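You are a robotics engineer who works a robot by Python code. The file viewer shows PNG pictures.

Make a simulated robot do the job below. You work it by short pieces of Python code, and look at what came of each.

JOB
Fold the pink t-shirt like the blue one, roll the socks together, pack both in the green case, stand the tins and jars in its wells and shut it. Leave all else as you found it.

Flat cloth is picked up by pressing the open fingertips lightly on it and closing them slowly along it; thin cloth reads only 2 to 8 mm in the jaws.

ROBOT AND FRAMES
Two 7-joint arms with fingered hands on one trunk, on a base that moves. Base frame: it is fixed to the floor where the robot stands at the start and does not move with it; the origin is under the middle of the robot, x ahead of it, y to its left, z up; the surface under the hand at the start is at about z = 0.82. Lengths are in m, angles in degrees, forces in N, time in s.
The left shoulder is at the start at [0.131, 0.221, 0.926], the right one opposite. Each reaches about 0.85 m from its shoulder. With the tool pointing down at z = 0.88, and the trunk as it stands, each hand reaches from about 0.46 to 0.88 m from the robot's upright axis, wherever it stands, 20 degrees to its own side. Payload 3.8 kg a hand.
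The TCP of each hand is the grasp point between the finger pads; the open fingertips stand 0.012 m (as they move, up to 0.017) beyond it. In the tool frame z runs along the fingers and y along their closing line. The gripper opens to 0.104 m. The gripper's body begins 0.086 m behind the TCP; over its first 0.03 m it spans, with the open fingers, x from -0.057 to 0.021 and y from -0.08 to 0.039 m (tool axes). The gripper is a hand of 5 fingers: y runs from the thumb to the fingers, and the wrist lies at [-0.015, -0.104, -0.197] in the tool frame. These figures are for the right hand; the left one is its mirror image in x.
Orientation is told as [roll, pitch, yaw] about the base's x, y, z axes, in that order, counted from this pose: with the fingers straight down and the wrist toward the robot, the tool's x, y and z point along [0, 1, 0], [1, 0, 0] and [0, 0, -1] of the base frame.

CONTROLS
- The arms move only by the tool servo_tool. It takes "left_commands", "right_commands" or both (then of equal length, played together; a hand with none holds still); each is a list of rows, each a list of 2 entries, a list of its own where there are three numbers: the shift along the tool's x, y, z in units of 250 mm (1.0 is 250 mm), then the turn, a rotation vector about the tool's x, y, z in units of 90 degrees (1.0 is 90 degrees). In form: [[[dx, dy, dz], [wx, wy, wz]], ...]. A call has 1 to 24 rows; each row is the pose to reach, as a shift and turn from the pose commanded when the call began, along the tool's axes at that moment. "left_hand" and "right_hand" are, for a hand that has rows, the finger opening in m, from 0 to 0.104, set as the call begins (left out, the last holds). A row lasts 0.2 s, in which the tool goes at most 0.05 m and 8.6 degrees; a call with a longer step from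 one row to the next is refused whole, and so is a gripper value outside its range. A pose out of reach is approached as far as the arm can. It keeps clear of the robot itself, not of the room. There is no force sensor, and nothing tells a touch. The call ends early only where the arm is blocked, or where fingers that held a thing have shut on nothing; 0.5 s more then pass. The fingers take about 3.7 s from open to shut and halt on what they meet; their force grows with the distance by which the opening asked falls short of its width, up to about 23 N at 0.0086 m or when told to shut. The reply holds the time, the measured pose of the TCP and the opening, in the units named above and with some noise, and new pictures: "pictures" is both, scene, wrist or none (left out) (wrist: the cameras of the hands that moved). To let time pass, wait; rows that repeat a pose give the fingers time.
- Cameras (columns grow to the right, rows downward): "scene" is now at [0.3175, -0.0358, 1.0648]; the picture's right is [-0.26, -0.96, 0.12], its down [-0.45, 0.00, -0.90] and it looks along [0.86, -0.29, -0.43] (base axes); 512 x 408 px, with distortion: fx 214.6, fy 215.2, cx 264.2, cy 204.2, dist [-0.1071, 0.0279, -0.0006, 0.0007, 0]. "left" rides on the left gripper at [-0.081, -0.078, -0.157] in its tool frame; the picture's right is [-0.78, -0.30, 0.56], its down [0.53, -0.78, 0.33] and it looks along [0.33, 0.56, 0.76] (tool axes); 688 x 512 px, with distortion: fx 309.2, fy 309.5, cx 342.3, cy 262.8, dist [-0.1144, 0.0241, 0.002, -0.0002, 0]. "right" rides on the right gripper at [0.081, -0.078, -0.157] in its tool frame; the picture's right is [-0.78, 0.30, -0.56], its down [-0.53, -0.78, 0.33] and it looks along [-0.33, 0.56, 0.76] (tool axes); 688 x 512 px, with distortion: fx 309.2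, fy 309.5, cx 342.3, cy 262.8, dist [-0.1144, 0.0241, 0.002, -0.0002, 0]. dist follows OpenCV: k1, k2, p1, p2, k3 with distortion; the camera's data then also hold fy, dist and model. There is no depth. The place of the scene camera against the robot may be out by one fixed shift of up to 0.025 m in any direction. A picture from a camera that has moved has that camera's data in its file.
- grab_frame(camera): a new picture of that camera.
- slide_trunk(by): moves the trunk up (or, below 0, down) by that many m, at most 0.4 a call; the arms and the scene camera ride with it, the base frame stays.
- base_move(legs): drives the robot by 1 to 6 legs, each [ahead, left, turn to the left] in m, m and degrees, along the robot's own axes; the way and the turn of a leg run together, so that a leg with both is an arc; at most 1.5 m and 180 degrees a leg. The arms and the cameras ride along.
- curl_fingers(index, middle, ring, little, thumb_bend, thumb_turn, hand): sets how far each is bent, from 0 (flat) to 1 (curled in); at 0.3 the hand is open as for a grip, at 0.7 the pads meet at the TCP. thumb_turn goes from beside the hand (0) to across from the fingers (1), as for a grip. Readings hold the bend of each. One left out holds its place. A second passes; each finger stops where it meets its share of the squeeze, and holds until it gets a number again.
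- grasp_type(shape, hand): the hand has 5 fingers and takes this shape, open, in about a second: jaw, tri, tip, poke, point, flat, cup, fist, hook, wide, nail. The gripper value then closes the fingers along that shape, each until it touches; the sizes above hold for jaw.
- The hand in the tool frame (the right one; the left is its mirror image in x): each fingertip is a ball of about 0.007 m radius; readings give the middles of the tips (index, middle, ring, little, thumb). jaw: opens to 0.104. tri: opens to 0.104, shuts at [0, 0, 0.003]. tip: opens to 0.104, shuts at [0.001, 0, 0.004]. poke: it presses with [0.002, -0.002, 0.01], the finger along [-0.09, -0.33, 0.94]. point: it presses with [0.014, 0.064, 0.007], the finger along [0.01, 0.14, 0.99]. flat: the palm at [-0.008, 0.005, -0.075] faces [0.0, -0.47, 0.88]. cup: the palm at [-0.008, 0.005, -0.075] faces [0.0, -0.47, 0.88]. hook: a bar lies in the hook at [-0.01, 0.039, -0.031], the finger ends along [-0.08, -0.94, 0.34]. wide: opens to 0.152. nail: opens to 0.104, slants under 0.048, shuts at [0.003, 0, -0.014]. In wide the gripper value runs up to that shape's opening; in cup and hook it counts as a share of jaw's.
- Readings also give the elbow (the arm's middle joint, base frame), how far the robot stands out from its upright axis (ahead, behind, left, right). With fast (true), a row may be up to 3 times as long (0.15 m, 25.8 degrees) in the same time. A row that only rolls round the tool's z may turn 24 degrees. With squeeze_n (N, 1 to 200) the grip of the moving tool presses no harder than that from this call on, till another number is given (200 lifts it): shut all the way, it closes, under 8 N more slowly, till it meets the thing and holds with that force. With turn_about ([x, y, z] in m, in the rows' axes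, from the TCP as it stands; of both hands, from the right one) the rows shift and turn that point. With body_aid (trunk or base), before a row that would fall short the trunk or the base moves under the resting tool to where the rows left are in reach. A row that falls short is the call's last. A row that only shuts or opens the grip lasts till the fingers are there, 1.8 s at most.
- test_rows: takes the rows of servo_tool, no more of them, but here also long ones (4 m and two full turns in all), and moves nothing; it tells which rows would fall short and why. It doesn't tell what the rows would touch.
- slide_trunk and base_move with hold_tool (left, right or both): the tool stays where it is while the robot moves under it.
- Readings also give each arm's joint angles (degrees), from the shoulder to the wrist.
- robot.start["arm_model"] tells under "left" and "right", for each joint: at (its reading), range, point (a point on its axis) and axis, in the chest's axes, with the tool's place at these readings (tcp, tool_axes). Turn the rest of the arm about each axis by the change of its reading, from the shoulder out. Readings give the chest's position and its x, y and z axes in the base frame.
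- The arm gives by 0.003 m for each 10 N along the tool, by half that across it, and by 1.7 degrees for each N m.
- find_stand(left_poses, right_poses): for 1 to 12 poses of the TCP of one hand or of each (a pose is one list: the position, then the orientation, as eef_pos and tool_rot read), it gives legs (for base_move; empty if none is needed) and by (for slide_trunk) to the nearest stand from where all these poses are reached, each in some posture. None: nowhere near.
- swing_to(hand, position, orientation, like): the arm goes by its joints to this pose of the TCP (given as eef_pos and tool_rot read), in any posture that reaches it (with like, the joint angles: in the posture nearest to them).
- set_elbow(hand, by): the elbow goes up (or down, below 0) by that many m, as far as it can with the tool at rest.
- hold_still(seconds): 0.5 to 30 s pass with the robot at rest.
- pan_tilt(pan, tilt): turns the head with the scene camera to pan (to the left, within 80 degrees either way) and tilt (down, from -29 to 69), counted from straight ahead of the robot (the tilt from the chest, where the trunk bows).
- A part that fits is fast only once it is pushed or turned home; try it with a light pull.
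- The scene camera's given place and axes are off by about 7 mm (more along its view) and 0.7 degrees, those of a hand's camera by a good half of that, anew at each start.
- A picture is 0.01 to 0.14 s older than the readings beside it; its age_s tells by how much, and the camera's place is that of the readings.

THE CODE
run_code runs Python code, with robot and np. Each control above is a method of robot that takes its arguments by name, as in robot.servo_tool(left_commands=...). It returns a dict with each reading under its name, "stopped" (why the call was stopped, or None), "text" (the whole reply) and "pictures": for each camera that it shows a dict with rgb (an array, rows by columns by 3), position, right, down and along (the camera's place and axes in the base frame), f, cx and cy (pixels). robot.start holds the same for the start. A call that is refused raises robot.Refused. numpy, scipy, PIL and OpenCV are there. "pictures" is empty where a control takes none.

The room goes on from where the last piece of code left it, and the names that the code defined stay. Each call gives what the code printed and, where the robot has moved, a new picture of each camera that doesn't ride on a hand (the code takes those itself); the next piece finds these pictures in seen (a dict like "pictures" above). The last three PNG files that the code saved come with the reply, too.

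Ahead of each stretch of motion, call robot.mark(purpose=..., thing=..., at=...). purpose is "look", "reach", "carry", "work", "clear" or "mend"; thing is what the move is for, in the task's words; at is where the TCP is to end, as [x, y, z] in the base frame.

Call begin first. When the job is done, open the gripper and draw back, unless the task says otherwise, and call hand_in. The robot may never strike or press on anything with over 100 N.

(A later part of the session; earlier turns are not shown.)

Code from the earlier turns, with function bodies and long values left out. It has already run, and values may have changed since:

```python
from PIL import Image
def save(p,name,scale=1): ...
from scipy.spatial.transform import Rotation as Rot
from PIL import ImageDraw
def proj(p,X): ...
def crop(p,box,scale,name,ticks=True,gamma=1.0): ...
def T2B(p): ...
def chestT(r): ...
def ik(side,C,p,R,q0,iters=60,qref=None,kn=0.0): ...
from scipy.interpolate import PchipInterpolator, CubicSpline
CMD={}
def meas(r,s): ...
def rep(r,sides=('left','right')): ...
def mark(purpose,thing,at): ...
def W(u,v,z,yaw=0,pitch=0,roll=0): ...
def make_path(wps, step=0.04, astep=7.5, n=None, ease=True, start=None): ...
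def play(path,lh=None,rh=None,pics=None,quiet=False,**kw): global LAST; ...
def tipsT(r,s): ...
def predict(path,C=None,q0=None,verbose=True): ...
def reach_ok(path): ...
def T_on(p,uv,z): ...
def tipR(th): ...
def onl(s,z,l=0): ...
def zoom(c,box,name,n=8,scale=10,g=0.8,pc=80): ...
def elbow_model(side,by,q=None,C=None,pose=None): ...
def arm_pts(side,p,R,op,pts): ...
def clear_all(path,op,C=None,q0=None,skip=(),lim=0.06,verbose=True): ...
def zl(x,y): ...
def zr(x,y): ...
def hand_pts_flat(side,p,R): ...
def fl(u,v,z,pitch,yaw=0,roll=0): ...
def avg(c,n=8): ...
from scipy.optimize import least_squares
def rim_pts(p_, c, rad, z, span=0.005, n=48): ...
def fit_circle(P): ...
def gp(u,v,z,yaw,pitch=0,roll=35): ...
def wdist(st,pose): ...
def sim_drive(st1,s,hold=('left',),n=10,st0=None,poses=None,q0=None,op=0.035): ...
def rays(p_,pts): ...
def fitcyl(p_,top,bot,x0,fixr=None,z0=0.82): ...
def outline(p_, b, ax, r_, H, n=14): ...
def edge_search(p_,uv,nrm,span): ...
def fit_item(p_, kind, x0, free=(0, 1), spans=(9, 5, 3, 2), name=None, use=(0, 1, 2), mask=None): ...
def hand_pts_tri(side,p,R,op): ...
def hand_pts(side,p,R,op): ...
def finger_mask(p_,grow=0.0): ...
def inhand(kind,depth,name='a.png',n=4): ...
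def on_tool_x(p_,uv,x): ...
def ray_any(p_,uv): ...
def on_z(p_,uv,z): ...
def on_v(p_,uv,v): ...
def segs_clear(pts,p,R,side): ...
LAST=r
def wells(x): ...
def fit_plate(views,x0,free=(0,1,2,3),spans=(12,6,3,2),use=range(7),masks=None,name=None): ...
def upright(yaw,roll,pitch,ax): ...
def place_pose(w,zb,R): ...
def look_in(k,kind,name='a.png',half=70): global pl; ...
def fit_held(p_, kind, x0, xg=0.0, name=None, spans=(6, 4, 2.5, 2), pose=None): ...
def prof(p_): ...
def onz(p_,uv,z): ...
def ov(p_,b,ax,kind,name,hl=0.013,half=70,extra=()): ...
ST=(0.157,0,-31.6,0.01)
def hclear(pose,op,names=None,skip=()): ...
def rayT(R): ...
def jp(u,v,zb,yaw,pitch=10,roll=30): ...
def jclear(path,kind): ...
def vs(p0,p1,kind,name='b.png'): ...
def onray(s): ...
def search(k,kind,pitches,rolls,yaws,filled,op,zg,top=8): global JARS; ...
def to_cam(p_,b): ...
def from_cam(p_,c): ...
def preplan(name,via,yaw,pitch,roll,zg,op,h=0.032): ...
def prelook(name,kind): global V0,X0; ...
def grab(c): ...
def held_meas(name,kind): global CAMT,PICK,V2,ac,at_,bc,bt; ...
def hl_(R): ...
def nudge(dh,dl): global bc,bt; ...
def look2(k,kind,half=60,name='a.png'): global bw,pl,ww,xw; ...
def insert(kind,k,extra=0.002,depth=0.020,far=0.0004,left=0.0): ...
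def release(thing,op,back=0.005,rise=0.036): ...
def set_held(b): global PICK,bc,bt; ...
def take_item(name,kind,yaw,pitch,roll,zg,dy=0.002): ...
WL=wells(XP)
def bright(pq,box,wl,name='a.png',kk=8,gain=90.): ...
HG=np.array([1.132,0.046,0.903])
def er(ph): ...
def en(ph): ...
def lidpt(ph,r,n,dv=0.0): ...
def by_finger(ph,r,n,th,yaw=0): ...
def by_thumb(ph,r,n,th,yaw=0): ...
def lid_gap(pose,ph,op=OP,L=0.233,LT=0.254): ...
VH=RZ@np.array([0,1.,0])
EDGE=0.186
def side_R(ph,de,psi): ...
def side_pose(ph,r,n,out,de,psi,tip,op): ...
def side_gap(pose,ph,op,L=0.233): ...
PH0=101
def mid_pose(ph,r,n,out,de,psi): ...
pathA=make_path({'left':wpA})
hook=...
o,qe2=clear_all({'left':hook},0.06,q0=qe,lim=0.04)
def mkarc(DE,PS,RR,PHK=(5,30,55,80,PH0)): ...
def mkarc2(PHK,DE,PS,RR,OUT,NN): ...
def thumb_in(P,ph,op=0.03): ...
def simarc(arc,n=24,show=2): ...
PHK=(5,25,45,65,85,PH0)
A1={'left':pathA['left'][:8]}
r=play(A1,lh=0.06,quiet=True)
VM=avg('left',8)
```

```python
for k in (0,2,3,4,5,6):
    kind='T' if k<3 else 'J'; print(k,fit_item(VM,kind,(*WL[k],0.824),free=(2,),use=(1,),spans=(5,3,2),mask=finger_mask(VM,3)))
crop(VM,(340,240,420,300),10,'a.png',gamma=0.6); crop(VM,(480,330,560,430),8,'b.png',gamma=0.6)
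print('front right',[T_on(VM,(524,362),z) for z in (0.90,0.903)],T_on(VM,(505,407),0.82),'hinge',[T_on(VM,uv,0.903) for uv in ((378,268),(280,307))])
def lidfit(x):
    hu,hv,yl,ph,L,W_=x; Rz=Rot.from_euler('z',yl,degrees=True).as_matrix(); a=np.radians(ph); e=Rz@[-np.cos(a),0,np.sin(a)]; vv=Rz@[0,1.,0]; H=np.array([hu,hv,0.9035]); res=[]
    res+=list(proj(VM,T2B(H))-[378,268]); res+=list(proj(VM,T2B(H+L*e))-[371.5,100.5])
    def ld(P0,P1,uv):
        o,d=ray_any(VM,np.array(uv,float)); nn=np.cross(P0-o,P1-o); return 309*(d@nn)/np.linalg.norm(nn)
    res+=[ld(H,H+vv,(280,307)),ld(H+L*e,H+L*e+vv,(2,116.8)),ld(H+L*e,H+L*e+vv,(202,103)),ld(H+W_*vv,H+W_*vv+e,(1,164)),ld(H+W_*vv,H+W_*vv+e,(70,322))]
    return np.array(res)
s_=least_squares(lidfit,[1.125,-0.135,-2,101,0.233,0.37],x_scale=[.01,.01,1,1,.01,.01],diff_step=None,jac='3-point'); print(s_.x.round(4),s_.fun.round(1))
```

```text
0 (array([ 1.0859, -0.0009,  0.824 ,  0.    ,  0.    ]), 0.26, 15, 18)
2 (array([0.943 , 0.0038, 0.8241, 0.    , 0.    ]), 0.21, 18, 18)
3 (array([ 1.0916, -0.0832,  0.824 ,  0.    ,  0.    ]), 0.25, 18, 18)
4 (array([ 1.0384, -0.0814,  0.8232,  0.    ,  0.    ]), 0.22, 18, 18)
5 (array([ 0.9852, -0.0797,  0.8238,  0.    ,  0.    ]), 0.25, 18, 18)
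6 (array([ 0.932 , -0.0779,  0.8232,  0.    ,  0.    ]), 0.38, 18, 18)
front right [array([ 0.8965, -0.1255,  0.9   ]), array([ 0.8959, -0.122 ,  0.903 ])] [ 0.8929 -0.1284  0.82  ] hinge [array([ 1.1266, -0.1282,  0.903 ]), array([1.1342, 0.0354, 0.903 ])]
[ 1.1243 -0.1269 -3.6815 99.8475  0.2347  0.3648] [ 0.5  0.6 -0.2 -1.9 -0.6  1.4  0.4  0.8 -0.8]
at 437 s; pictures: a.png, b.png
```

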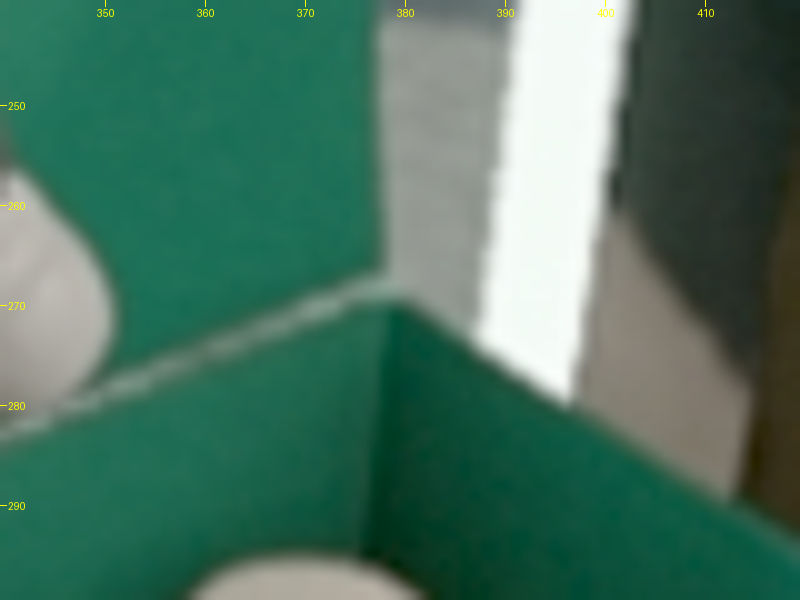

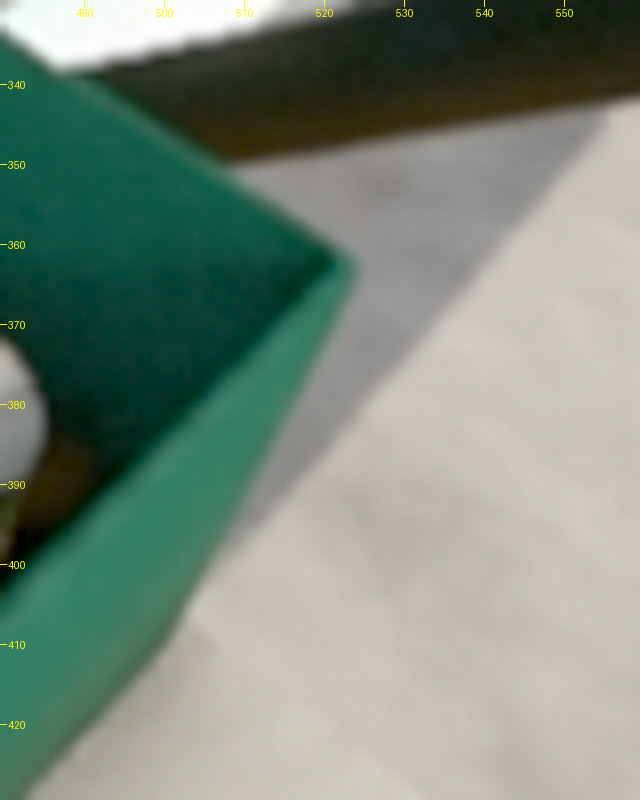

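```python
A2={'left':pathA['left'][8:]}; print(predict(A2),reach_ok(A2))
r=play(A2,quiet=True); rep(r,('left',))
VP=avg('left',8); save(VP,'a.png',scale=2); print(tipsT(LAST,'left'))
```

```text
left 11 rows; err 0.000 mg 42 min clr wall,counter,table [0.23 0.22 0.07] end q [113.  79. -64.  61.  66. -33. 101.] elb [0.59 0.32 0.95]
True True
t 440.2 stopped None stand [  0.157  -0.    -31.6  ] trunk [-0.052, 0.405]
  left p [1.1161 0.2357 1.034 ] ypr [ 48.5  -7.1 -81.4] dev [-0.1  1.2 -0.7] gap 0.0588 q [116.2, 78.9, -68.3, 60.5, 67.4, -32.2, 100.9] elb [0.59 0.32 0.95]
[[1.1453 0.2604 1.0378]
 [1.1413 0.2604 1.0196]
 [1.0673 0.268  1.0187]
 [1.0575 0.2705 1.0082]
 [1.0931 0.2051 1.0368]]
at 440 s; pictures: scene, a.png
```

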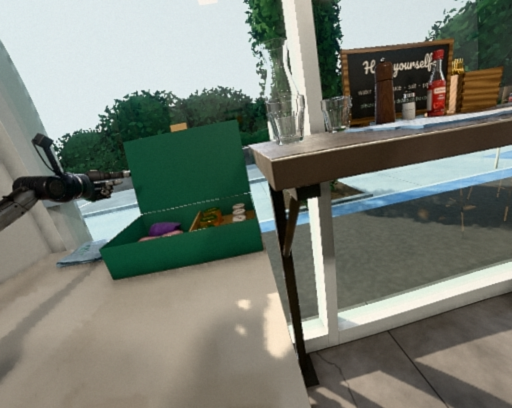

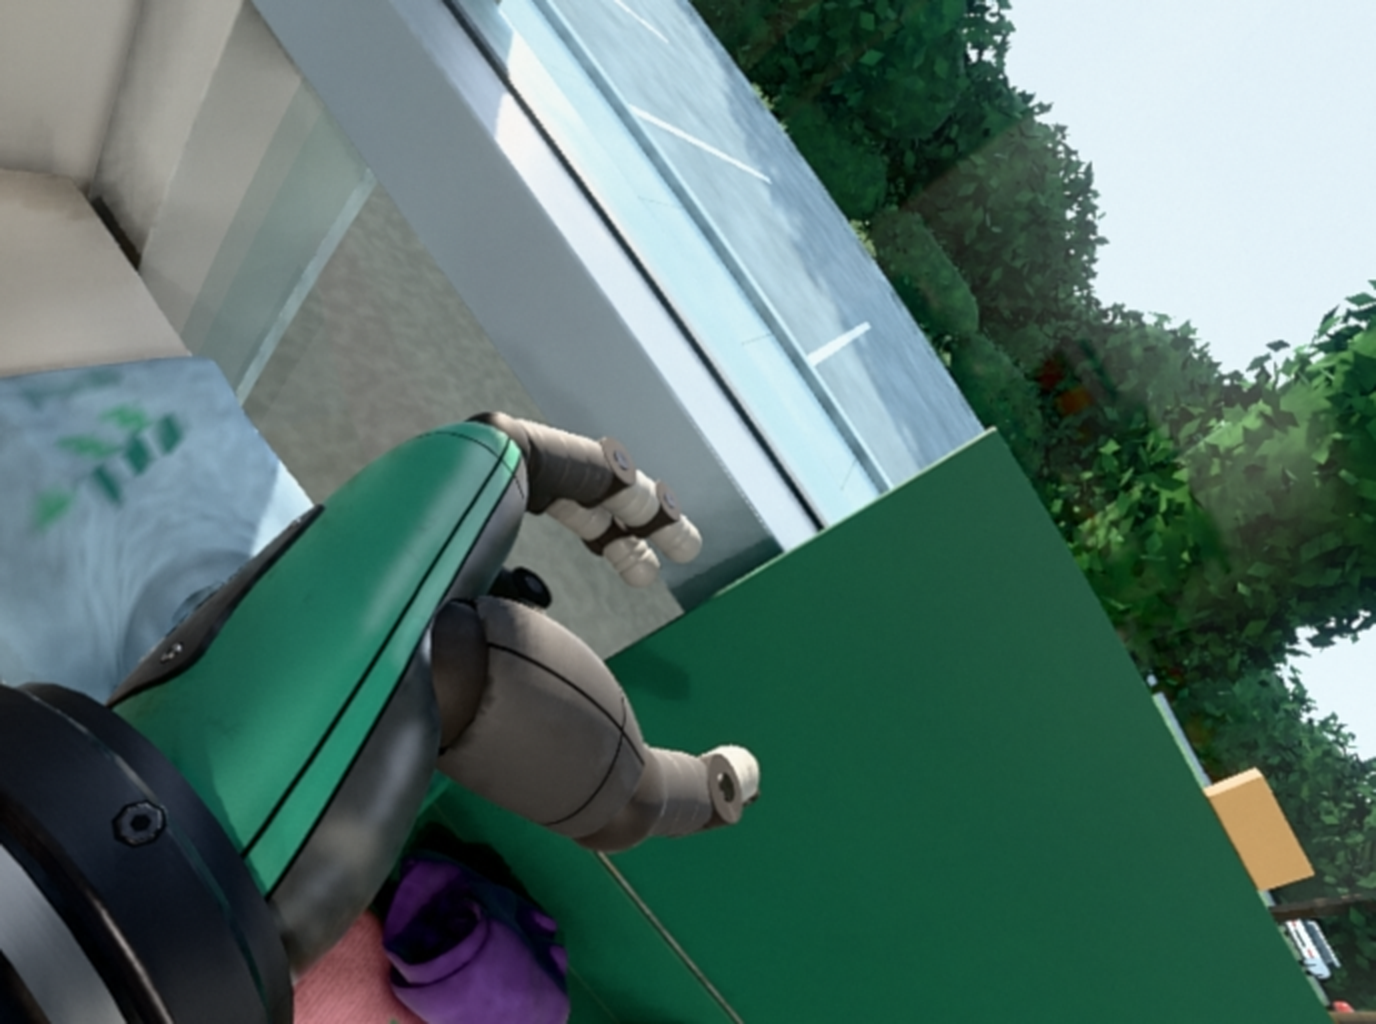

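```python
def ldd(V,P0,P1,uv):
    o,d=ray_any(V,np.array(uv,float)); nn=np.cross(P0-o,P1-o); return 309*(d@nn)/np.linalg.norm(nn)
def lidfit(x):
    hu,hv,hz,yl,ph,L,W_=x; Rz=Rot.from_euler('z',yl,degrees=True).as_matrix(); a=np.radians(ph); e=Rz@[-np.cos(a),0,np.sin(a)]; vv=Rz@[0,1.,0]; H=np.array([hu,hv,hz]); res=[]; HL=H+W_*vv
    res+=list(proj(VM,T2B(H))-[378,267.3]); res+=list(proj(VM,T2B(H+L*e))-[371.5,100.5])
    res+=[ldd(VM,H,HL,(280,306.5)),ldd(VM,H+L*e,HL+L*e,(2,116.8)),ldd(VM,H+L*e,HL+L*e,(202,103)),ldd(VM,HL,HL+e,(1,164)),ldd(VM,HL,HL+e,(70,322))]
    res+=list(proj(VP,T2B(HL+L*e))-[498.5,215.3])
    res+=[ldd(VP,HL,HL+e,(305,331)),ldd(VP,HL,HL+e,(400,275)),ldd(VP,H+L*e,HL+L*e,(604,398)),ldd(VP,H+L*e,HL+L*e,(663,505)),ldd(VP,H,HL,(301,426)),ldd(VP,H,HL,(371,509))]
    res+=[(yl+2.1)/0.2]
    return np.array(res)
s_=least_squares(lidfit,[1.125,-0.135,0.902,-2,101,0.233,0.37],x_scale=[.01,.01,.01,1,1,.01,.01],jac='3-point'); print(s_.x.round(4),s_.fun.round(1))
hu,hv,hz,yl,ph,L,W_=s_.x; Rz=Rot.from_euler('z',yl,degrees=True).as_matrix(); HLf=np.array([hu,hv,hz])+W_*Rz@[0,1.,0]; print('left hinge',HLf,'model',lidpt(PH0,0,0,EDGE),'at r .125',HLf+0.125*er(ph),lidpt(PH0,0.125,0,EDGE))
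crop(VP,(460,195,530,255),12,'a.png',gamma=0.6)
```

```text
[ 1.1242 -0.1238  0.9083 -2.2076 98.6498  0.2311  0.3571] [-0.7 -0.7  0.3 -3.4 -0.7  0.2 -0.9  0.8 -1.9 -2.7  0.8 -0.5  0.2  0.4 -1.7  0.6  0.9 -0.5]
left hinge [1.138  0.2331 0.9083] model [1.1385 0.2319 0.903 ] at r .125 [1.1567 0.2324 1.0319] [1.1623 0.2311 1.0257]
at 440 s; pictures: a.png
```

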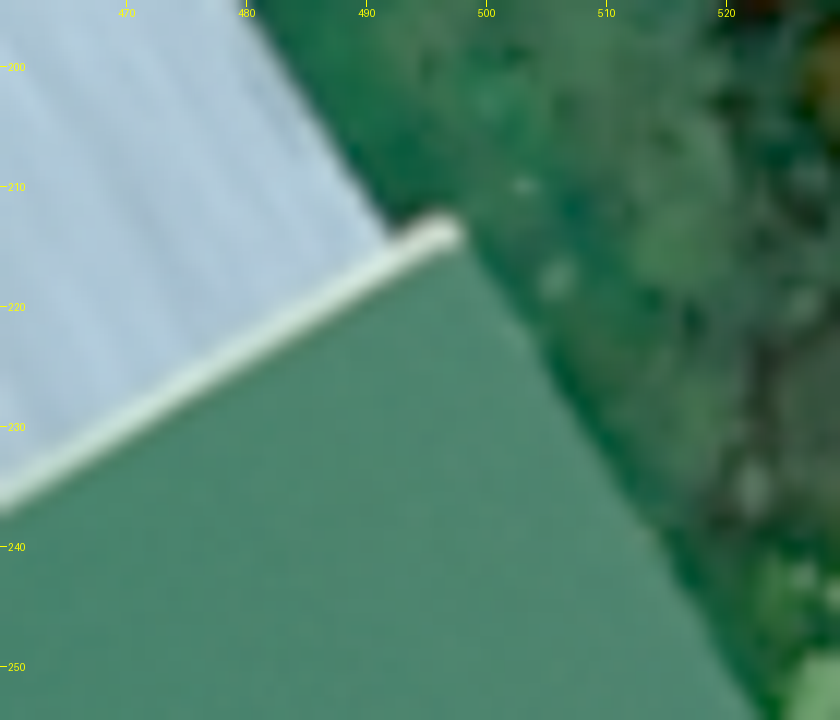

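```python
hook=[side_pose(PH0,0.125,0.002,0.027,50,0,'f',0.046),side_pose(PH0,0.125,0.021,0.017,49,0,'f',0.046),side_pose(PH0,0.125,0.025,0.002,48.5,0,'f',0.046),side_pose(PH0,0.125,0.0245,-0.013,48,0,'f',0.046)]
print([side_gap(P,PH0,0.046) for P in hook],[round(float(wdist(ST,P)),3) for P in hook])
arc=mkarc2(PHK,[-25,-10,8,26,41,48],[88,88,75,48,17,0],[0.201,0.203,0.202,0.18,0.14,0.125],[-0.034,-0.032,-0.026,-0.024,-0.027,-0.029],[0.010,0.013,0.012,0.009,0.006,0.004])
simarc(arc,show=3)
def arcrows(a0,a1,st=0.016,ast=6.5):
    F=np.linspace(a0,a1,200); Ps=[arc(a) for a in F]
    ds=[max(np.linalg.norm(B_[0]-A_[0])/st,np.degrees(np.linalg.norm(Rot.from_matrix(B_[1]@A_[1].T).as_rotvec()))/ast) for A_,B_ in zip(Ps[:-1],Ps[1:])]; S=np.r_[0,np.cumsum(ds)]; n=int(np.ceil(S[-1]))
    ph=np.interp(np.linspace(0,S[-1],n+1)[1:],S,F); print(ph.round(1)); return [arc(a) for a in ph]
R1=arcrows(PH0,72); print(reach_ok({'left':hook+R1}))
```

```text
[{'fing': 0.0198, 'ring': 0.0476, 'thumb': 0.0308, 'rest': 0.134}, {'fing': 0.0168, 'ring': 0.029, 'thumb': 0.0126, 'rest': 0.113}, {'fing': 0.0114, 'ring': 0.0143, 'thumb': 0.009, 'rest': 0.106}, {'fing': 0.003, 'ring': 0.0053, 'thumb': 0.0099, 'rest': 0.104}] [0.586, 0.601, 0.601, 0.597]
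101 [116.  64. -62.  40.  74. -30.  85.] e [0.63 0.26 0.96] w [0.95 0.27 1.05] 0.599 [0.0008, 0.0081, 0.0042, 0.105] [ 0.125 -0.045 -0.011  0.125 -0.013] {}
89 [109.  72. -59.  50.  89. -20.  61.] e [0.61 0.29 0.94] w [0.93 0.29 1.04] 0.583 [0.002, 0.0111, 0.0041, 0.101] [ 0.132 -0.042 -0.011  0.139 -0.013] {}
76 [102.  77. -51.  57. 107. -20.  25.] e [0.6  0.32 0.94] w [0.91 0.31 1.05] 0.571 [0.0059, 0.0156, 0.0042, 0.096] [ 0.151 -0.036 -0.011  0.163 -0.015] {}
64 [102.  86. -51.  69. 102. -22.  14.] e [0.56 0.35 0.95] w [0.87 0.32 1.08] 0.543 [0.0056, 0.0154, 0.0042, 0.081] [ 0.175 -0.03  -0.011  0.189 -0.018] {}
51 [101.  96. -53.  86.  76. -23.  30.] e [0.52 0.38 0.96] w [0.81 0.3  1.09] 0.492 [0.0205, 0.009, 0.0035, 0.077] [ 0.194 -0.027 -0.011  0.203 -0.023] {}
39 [101. 105. -58. 101.  46. -27.  54.] e [0.49 0.39 0.97] w [0.77 0.26 1.07] 0.438 [0.0237, 0.0108, 0.0029, 0.079] [ 0.202 -0.028 -0.01   0.203 -0.027] {}
27 [105. 109. -66. 113.  24. -34.  71.] e [0.46 0.4  0.96] w [0.74 0.24 1.04] 0.39 [0.024, 0.0187, 0.002, 0.083] [ 0.207 -0.032 -0.009  0.199 -0.032] {}
14 [110. 114. -79. 119.   5. -33.  87.] e [0.44 0.41 0.95] w [0.72 0.24 0.98] 0.363 [0.022, 0.0226, -0.0011, 0.084] [ 0.21  -0.033 -0.009  0.195 -0.034] {'l:front': 0.041, 'l:left': 0.043}
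6 [115. 115. -89. 121. -10. -34.  98.] e [0.44 0.41 0.94] w [0.71 0.24 0.95] 0.354 [0.0193, 0.0237, -0.0022, 0.083] [ 0.211 -0.034 -0.01   0.191 -0.034] {'l:front': 0.009, 'l:left': 0.021}
[96.7 92.7 88.9 85.1 81.6 78.3 75.2 72. ]
True
at 440 s; pictures: scene
```

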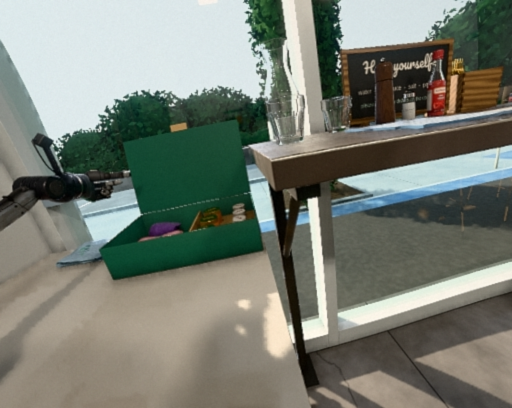

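```python
r=play({'left':hook},lh=0.046,quiet=True); rep(r,('left',))
VH1=avg('left',4); save(VH1,'a.png',scale=2); print(tipsT(LAST,'left'))
```

```text
t 441.3 stopped None stand [  0.157  -0.    -31.6  ] trunk [-0.052, 0.405]
  left p [1.1624 0.1982 1.0251] ypr [ 46.6  -7.2 -81.7] dev [ 0.2  0.2 -0.4] gap 0.0459 q [117.2, 64.5, -65.6, 41.4, 73.5, -29.3, 87.4] elb [0.63 0.26 0.96]
[[1.1874 0.2171 1.0302]
 [1.1843 0.2174 1.0126]
 [1.1148 0.232  1.0095]
 [1.1055 0.2352 0.9992]
 [1.1435 0.1734 1.0289]]
at 441 s; pictures: scene, a.png
```

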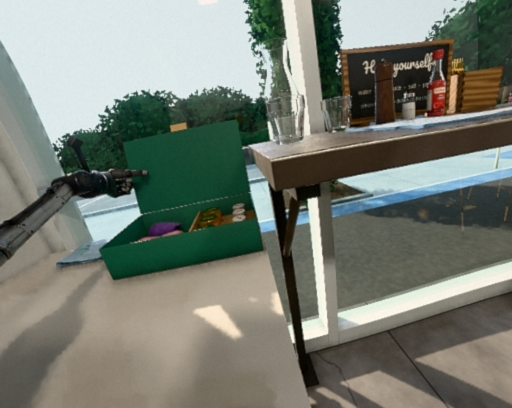

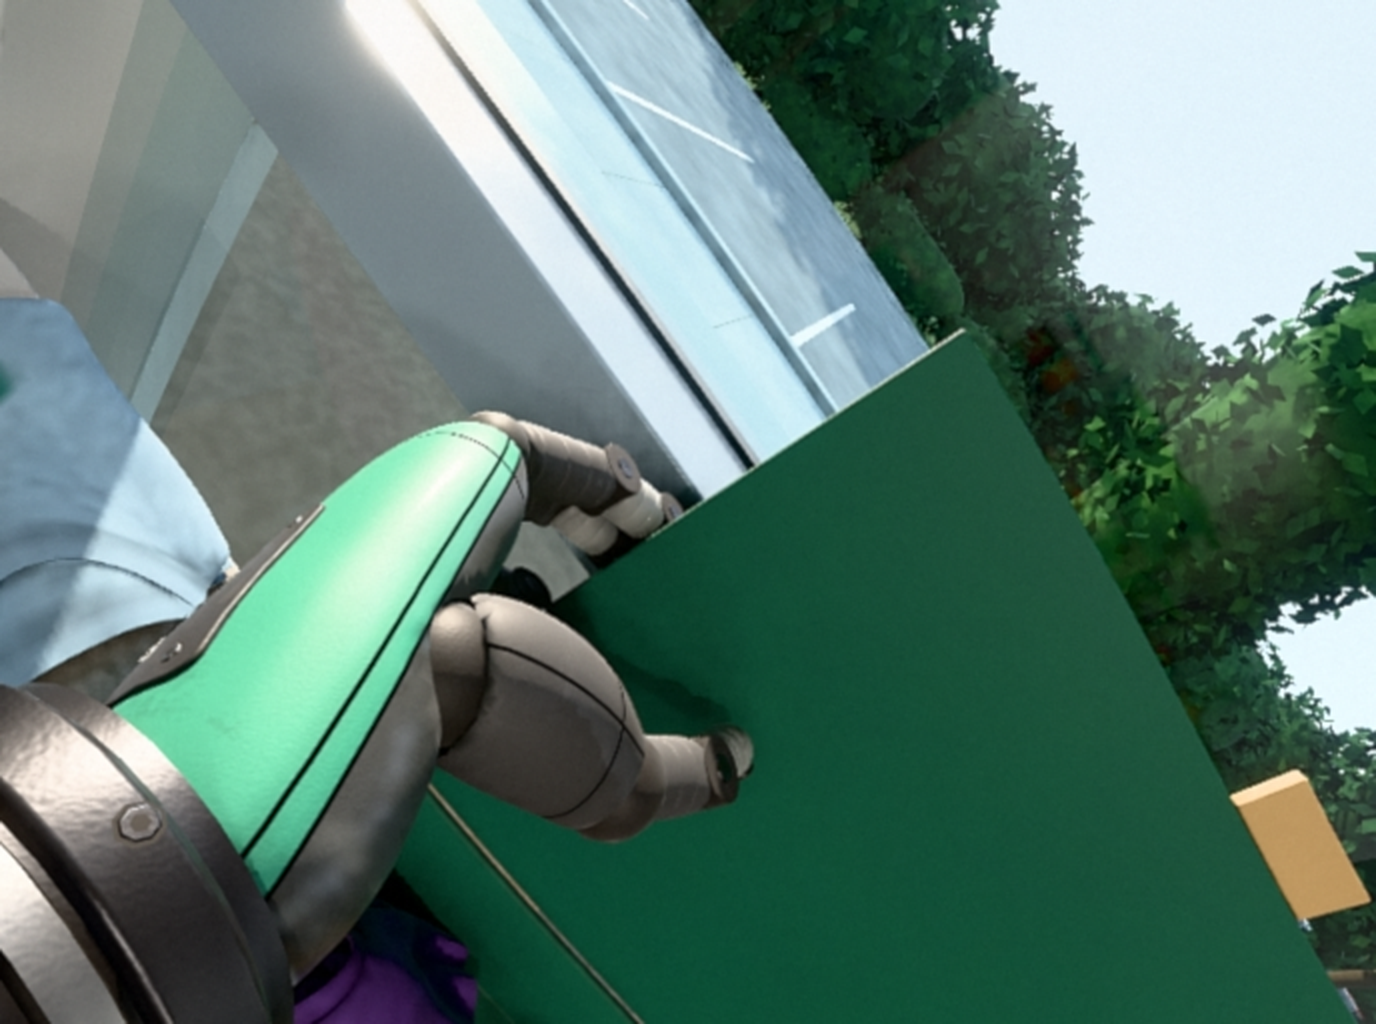

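```python
mark('work','lid of the green case',arc(6)[0])
r=play({'left':R1},lh=0.032,quiet=True); rep(r,('left',))
VH2=avg('left',4); save(VH2,'a.png',scale=2); print(tipsT(LAST,'left'))
def lid_overlay(V,phs,name):
    im=Image.fromarray((255*(V['rgb']/255.)**0.7).astype(np.uint8)).resize((V['rgb'].shape[1]*2,V['rgb'].shape[0]*2),Image.BICUBIC); dr=ImageDraw.Draw(im)
    for ph,col in zip(phs,[(255,0,255),(0,255,255),(255,255,0)]):
        Q=[lidpt(ph,r_,0,EDGE) for r_ in np.linspace(0,0.233,20)]+[lidpt(ph,0.233,0,v_) for v_ in np.linspace(EDGE,-0.175,30)]+[lidpt(ph,r_,0,-0.175) for r_ in np.linspace(0,0.233,20)]
        for q_ in proj(V,T2B(np.array(Q))):
            if np.isfinite(q_).all(): a_,b_=(q_[0]+.5)*2,(q_[1]+.5)*2; dr.ellipse([a_-1.5,b_-1.5,a_+1.5,b_+1.5],fill=col)
    im.save(name)
lid_overlay(VH2,[72],'a.png')
```

```text
t 443.4 stopped None stand [  0.157  -0.    -31.6  ] trunk [-0.052, 0.405]
  left p [1.092  0.2117 1.0642] ypr [ 28.6  34.1 -66.6] dev [ 0.5  0.4 -0.8] gap 0.03 q [101.9, 79.8, -49.9, 59.6, 106.4, -21.5, 19.0] elb [0.59 0.33 0.94]
[[1.1086 0.213  1.0827]
 [1.1134 0.2229 1.0693]
 [1.0583 0.2627 1.0595]
 [1.0557 0.2733 1.0518]
 [1.0764 0.1999 1.0499]]
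at 443 s; pictures: scene, a.png
```

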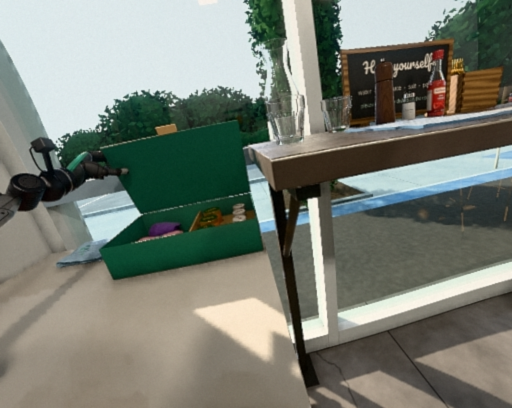

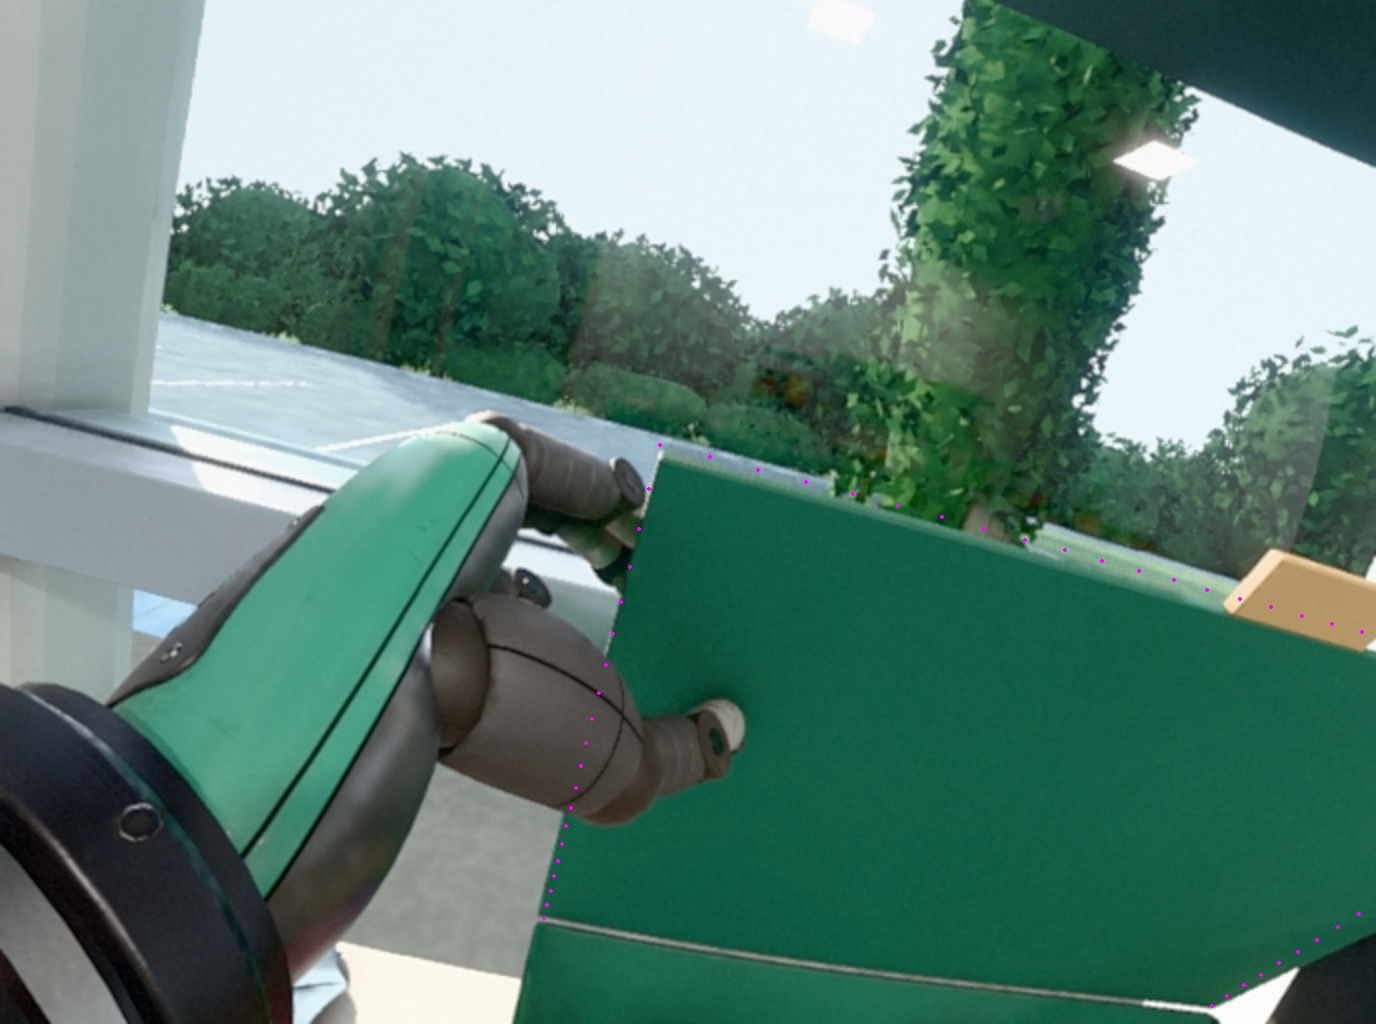

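```python
R2=arcrows(72,11,st=0.017,ast=6.5); print(len(R2),predict({'left':R2}),reach_ok({'left':R2}))
r=play({'left':R2},quiet=True); rep(r,('left',))
VH3=avg('left',4); lid_overlay(VH3,[11,0],'a.png'); print(tipsT(LAST,'left'))
ps=avg('scene',8); crop(ps,(60,170,280,300),5,'b.png',gamma=0.7)
```

```text
[68.5 64.7 60.8 56.9 52.7 48.  43.2 38.5 33.8 29.1 24.5 19.9 15.4 11. ]
left 14 rows; err 0.000 mg 23 min clr wall,counter,table [0.18 0.26 0.07] end q [111. 114. -83. 120.  -1. -33.  92.] elb [0.44 0.41 0.95]
14 True True
t 447.3 stopped None stand [  0.157  -0.    -31.6  ] trunk [-0.052, 0.405]
  left p [0.9392 0.2061 0.9536] ypr [-3.  58.2 -1. ] dev [ 0.8  0.9 -1. ] gap 0.0329 q [114.2, 114.3, -84.8, 120.0, -0.3, -33.4, 90.5] elb [0.44 0.41 0.94]
[[0.9537 0.1963 0.9714]
 [0.9552 0.2136 0.9709]
 [0.8902 0.2347 0.9768]
 [0.8844 0.2467 0.9784]
 [0.9291 0.2063 0.9316]]
at 447 s; pictures: scene, a.png, b.png
```

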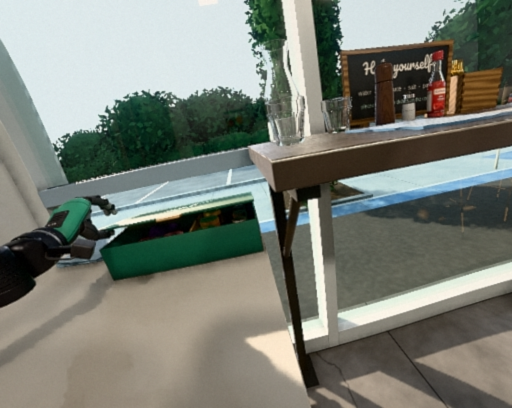

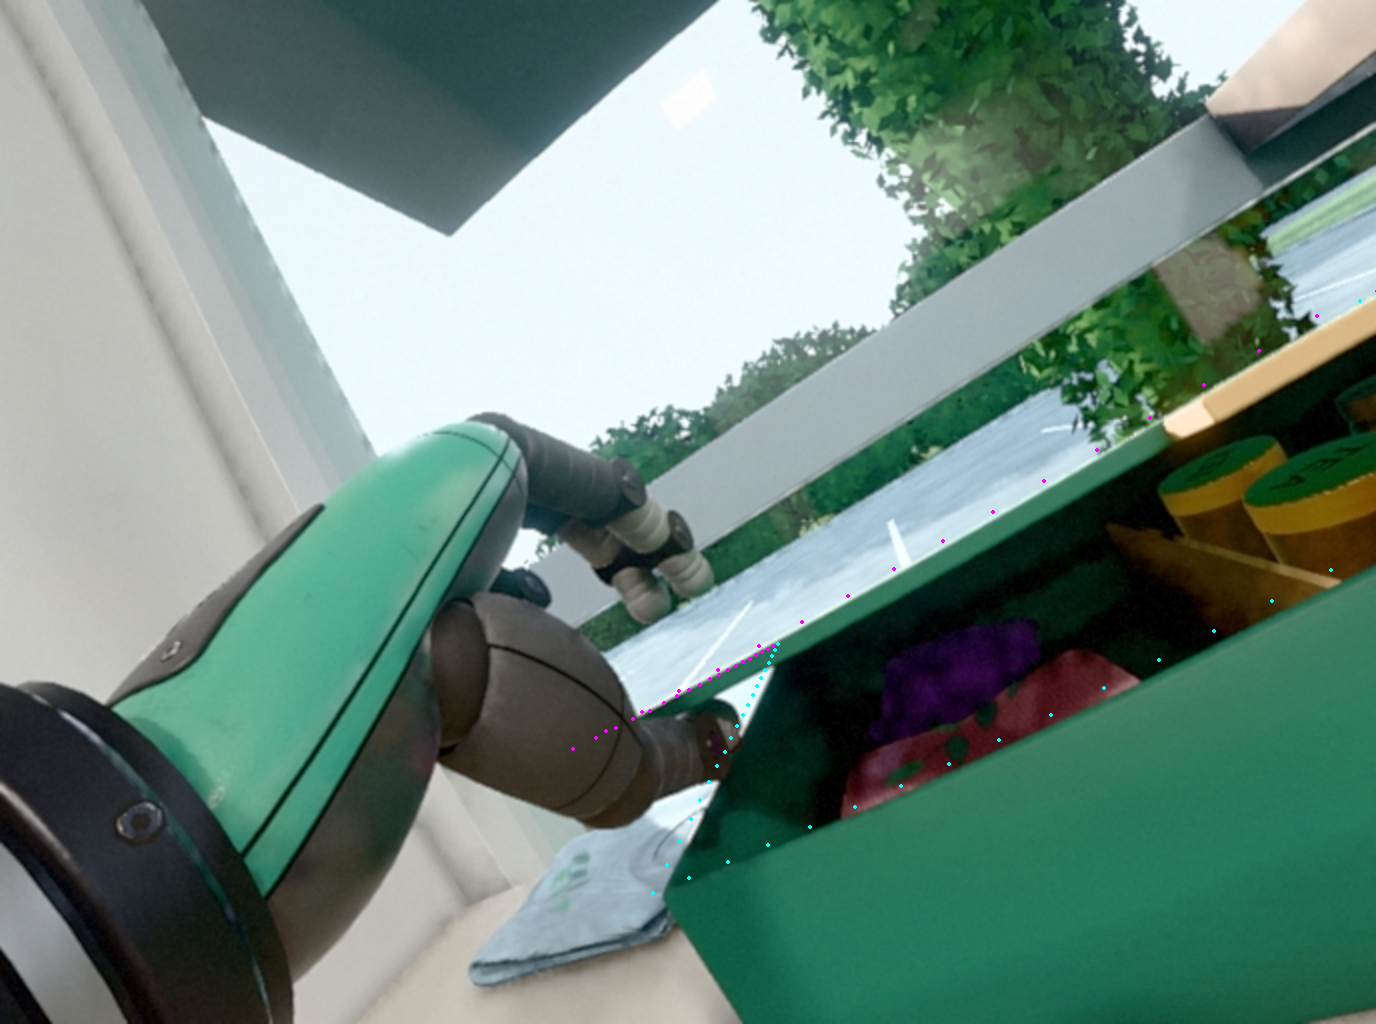

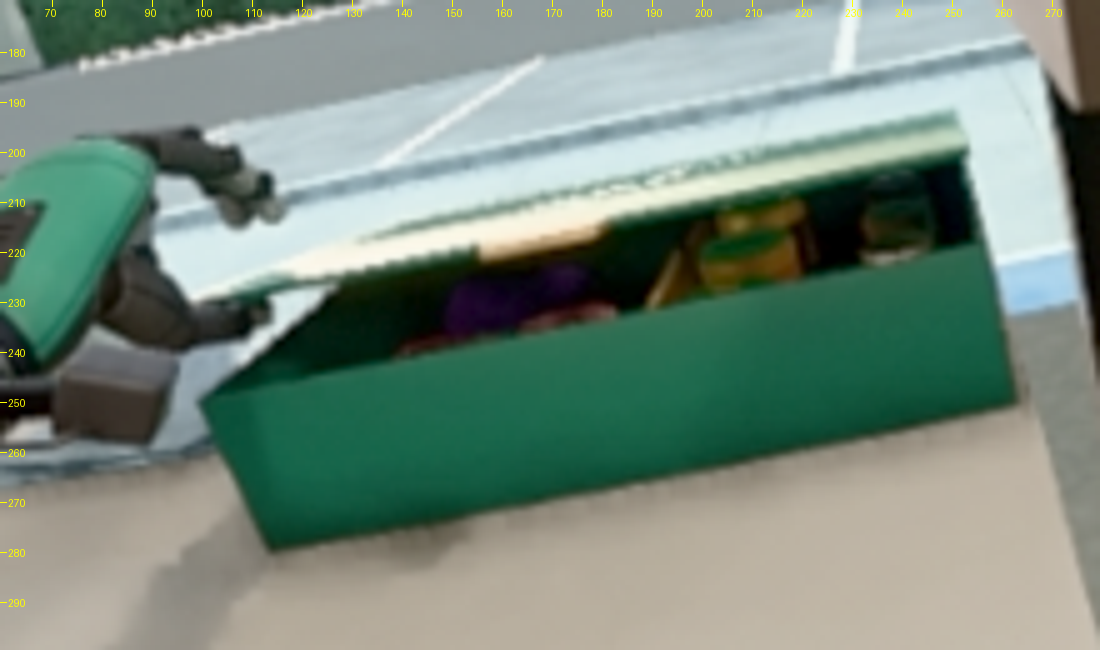

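```python
p,R=CMD['left']; tb=np.array(tipsT(LAST,'left'))[4]; pt,Rt=meas(LAST,'left'); off=(p+pt)/2-tb; e0=er(0)
print('rim',[T_on(VH3,uv,z) for uv in ((333,444),(500,366)) for z in (0.902,)])
K=lidpt(0,0.233,0,0)+VH*((tb-HG)@VH); K[2]=0.902; print(K,(tb-K)@e0)
rows=[(K+o*e0+np.array([0,0,z_])+off,R) for o,z_ in [(-0.019,0.022),(-0.013,0.015),(-0.007,0.0115),(-0.002,0.0098),(0.002,0.0083),(0.0055,0.006),(0.0085,0.003),(0.012,0.001),(0.022,0.002),(0.035,0.008)]]
o,_=clear_all({'left':rows},0.032,lim=0.03,skip=('lid',))
r=play({'left':rows},quiet=True); rep(r,('left',))
VH4=avg('left',6); save(VH4,'a.png',scale=2)
ps=avg('scene',8); crop(ps,(60,170,280,300),5,'b.png',gamma=0.7)
```

```text
rim [array([0.9065, 0.2363, 0.902 ]), array([0.9069, 0.1395, 0.902 ])]
[0.9045 0.2072 0.902 ] -0.02465754708279345
left 10 rows err 0.000 mg 11 [116. 126. -89. 132.  -6. -34.  95.] elb [0.38 0.42 0.94]
{'l:front': (-0.006, 7, 'thumb'), 'l:left': (0.017, 6, 'thumb')}
t 449.8 stopped None stand [  0.157  -0.    -31.6  ] trunk [-0.052, 0.405]
  left p [0.8799 0.2086 0.932 ] ypr [-2.9 58.3 -1.1] dev [ 0.7  0.9 -0.5] gap 0.0303 q [116.9, 125.6, -90.2, 132.3, -5.6, -34.5, 94.0] elb [0.38 0.42 0.93]
at 450 s; pictures: scene, a.png, b.png
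```

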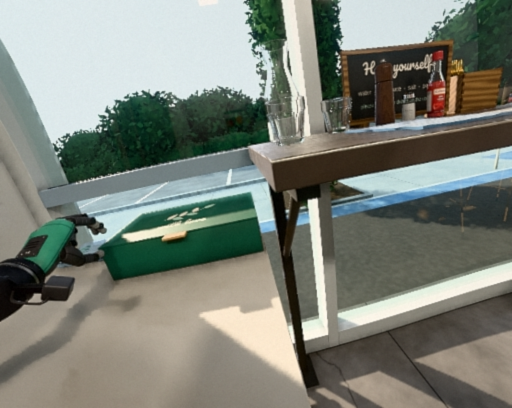

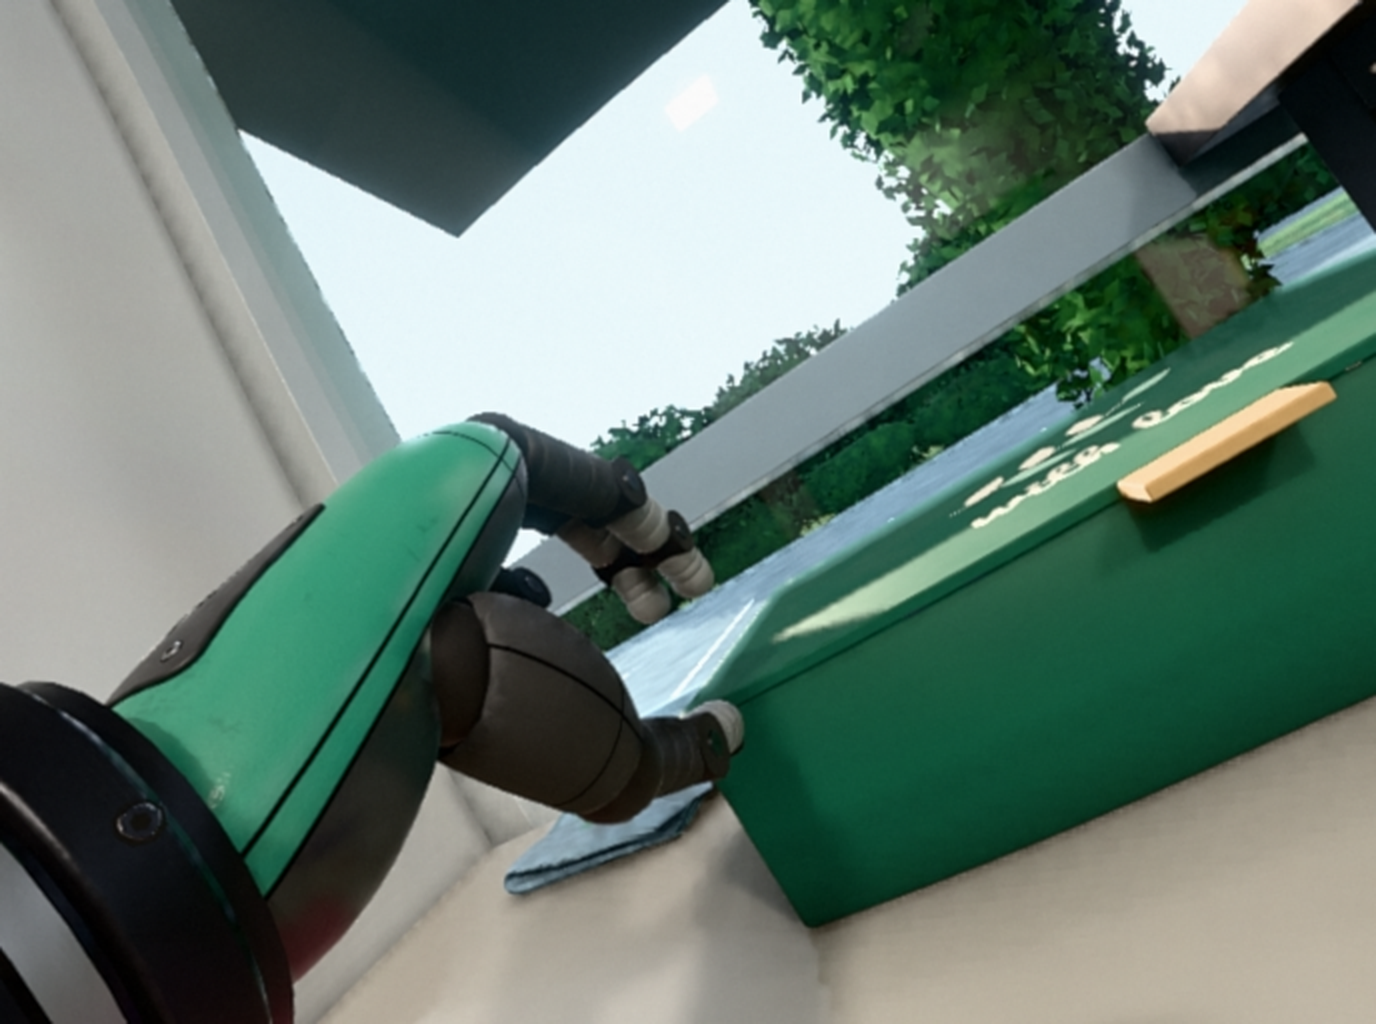

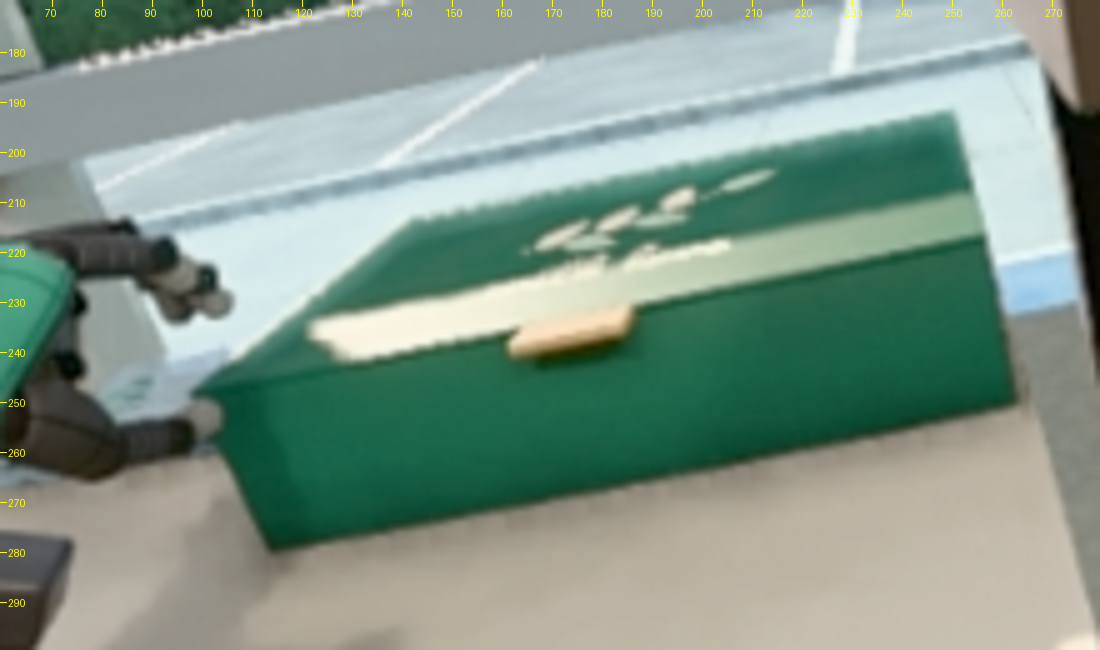

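```python
p,R=CMD['left']
wps=[W(0.855,0.225,0.975,-10,50,0),W(0.76,0.27,1.03,-35,25,5)]
path=make_path({'left':wps}); o,_=clear_all(path,0.09,lim=0.06); print(predict(path),reach_ok(path))
if predict(path,verbose=False) and min([v[0] for v in o.values()]+[1])>0.01:
    mark('clear','green case',wps[-1][0])
    path['right']=[CMD['right']]*len(path['left'])
    r=play(path,lh=0.09,rh=0.08,quiet=True); rep(r)
    VE=avg('left',4); save(VE,'a.png',scale=2)
    ps=avg('scene',8); save(ps,'b.png',scale=2)
```

```text
left 7 rows err 0.000 mg 2 [105. 134. -48. 109. 126. -61. -21.] elb [0.34 0.41 0.99]
{'l:front': (0.043, 0, 'thumb'), 'l:left': (0.051, 0, 'thumb')}
left 7 rows; err 0.000 mg 2 min clr wall,counter,table [0.17 0.27 0.1 ] end q [105. 134. -48. 109. 126. -61. -21.] elb [0.34 0.41 0.99]
True True
t 452.6 stopped None stand [  0.157  -0.    -31.6  ] trunk [-0.052, 0.405]
  left p [0.7599 0.2709 1.03  ] ypr [-35.1  25.1   4.8] dev [-0.1  0.9  0. ] gap 0.0925 q [120.3, 125.6, -51.9, 108.5, 114.4, -70.5, -15.2] elb [0.38 0.42 0.94]
  right p [ 0.2428 -0.467   0.8646] ypr [23.2 15.2  0.5] dev [0.7 0.8 0. ] gap 0.0784 q [10.1, 41.8, 70.6, 132.8, 117.9, -111.5, -26.5] elb [-0.   -0.42  0.75]
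at 453 s; pictures: scene, a.png, b.png
```

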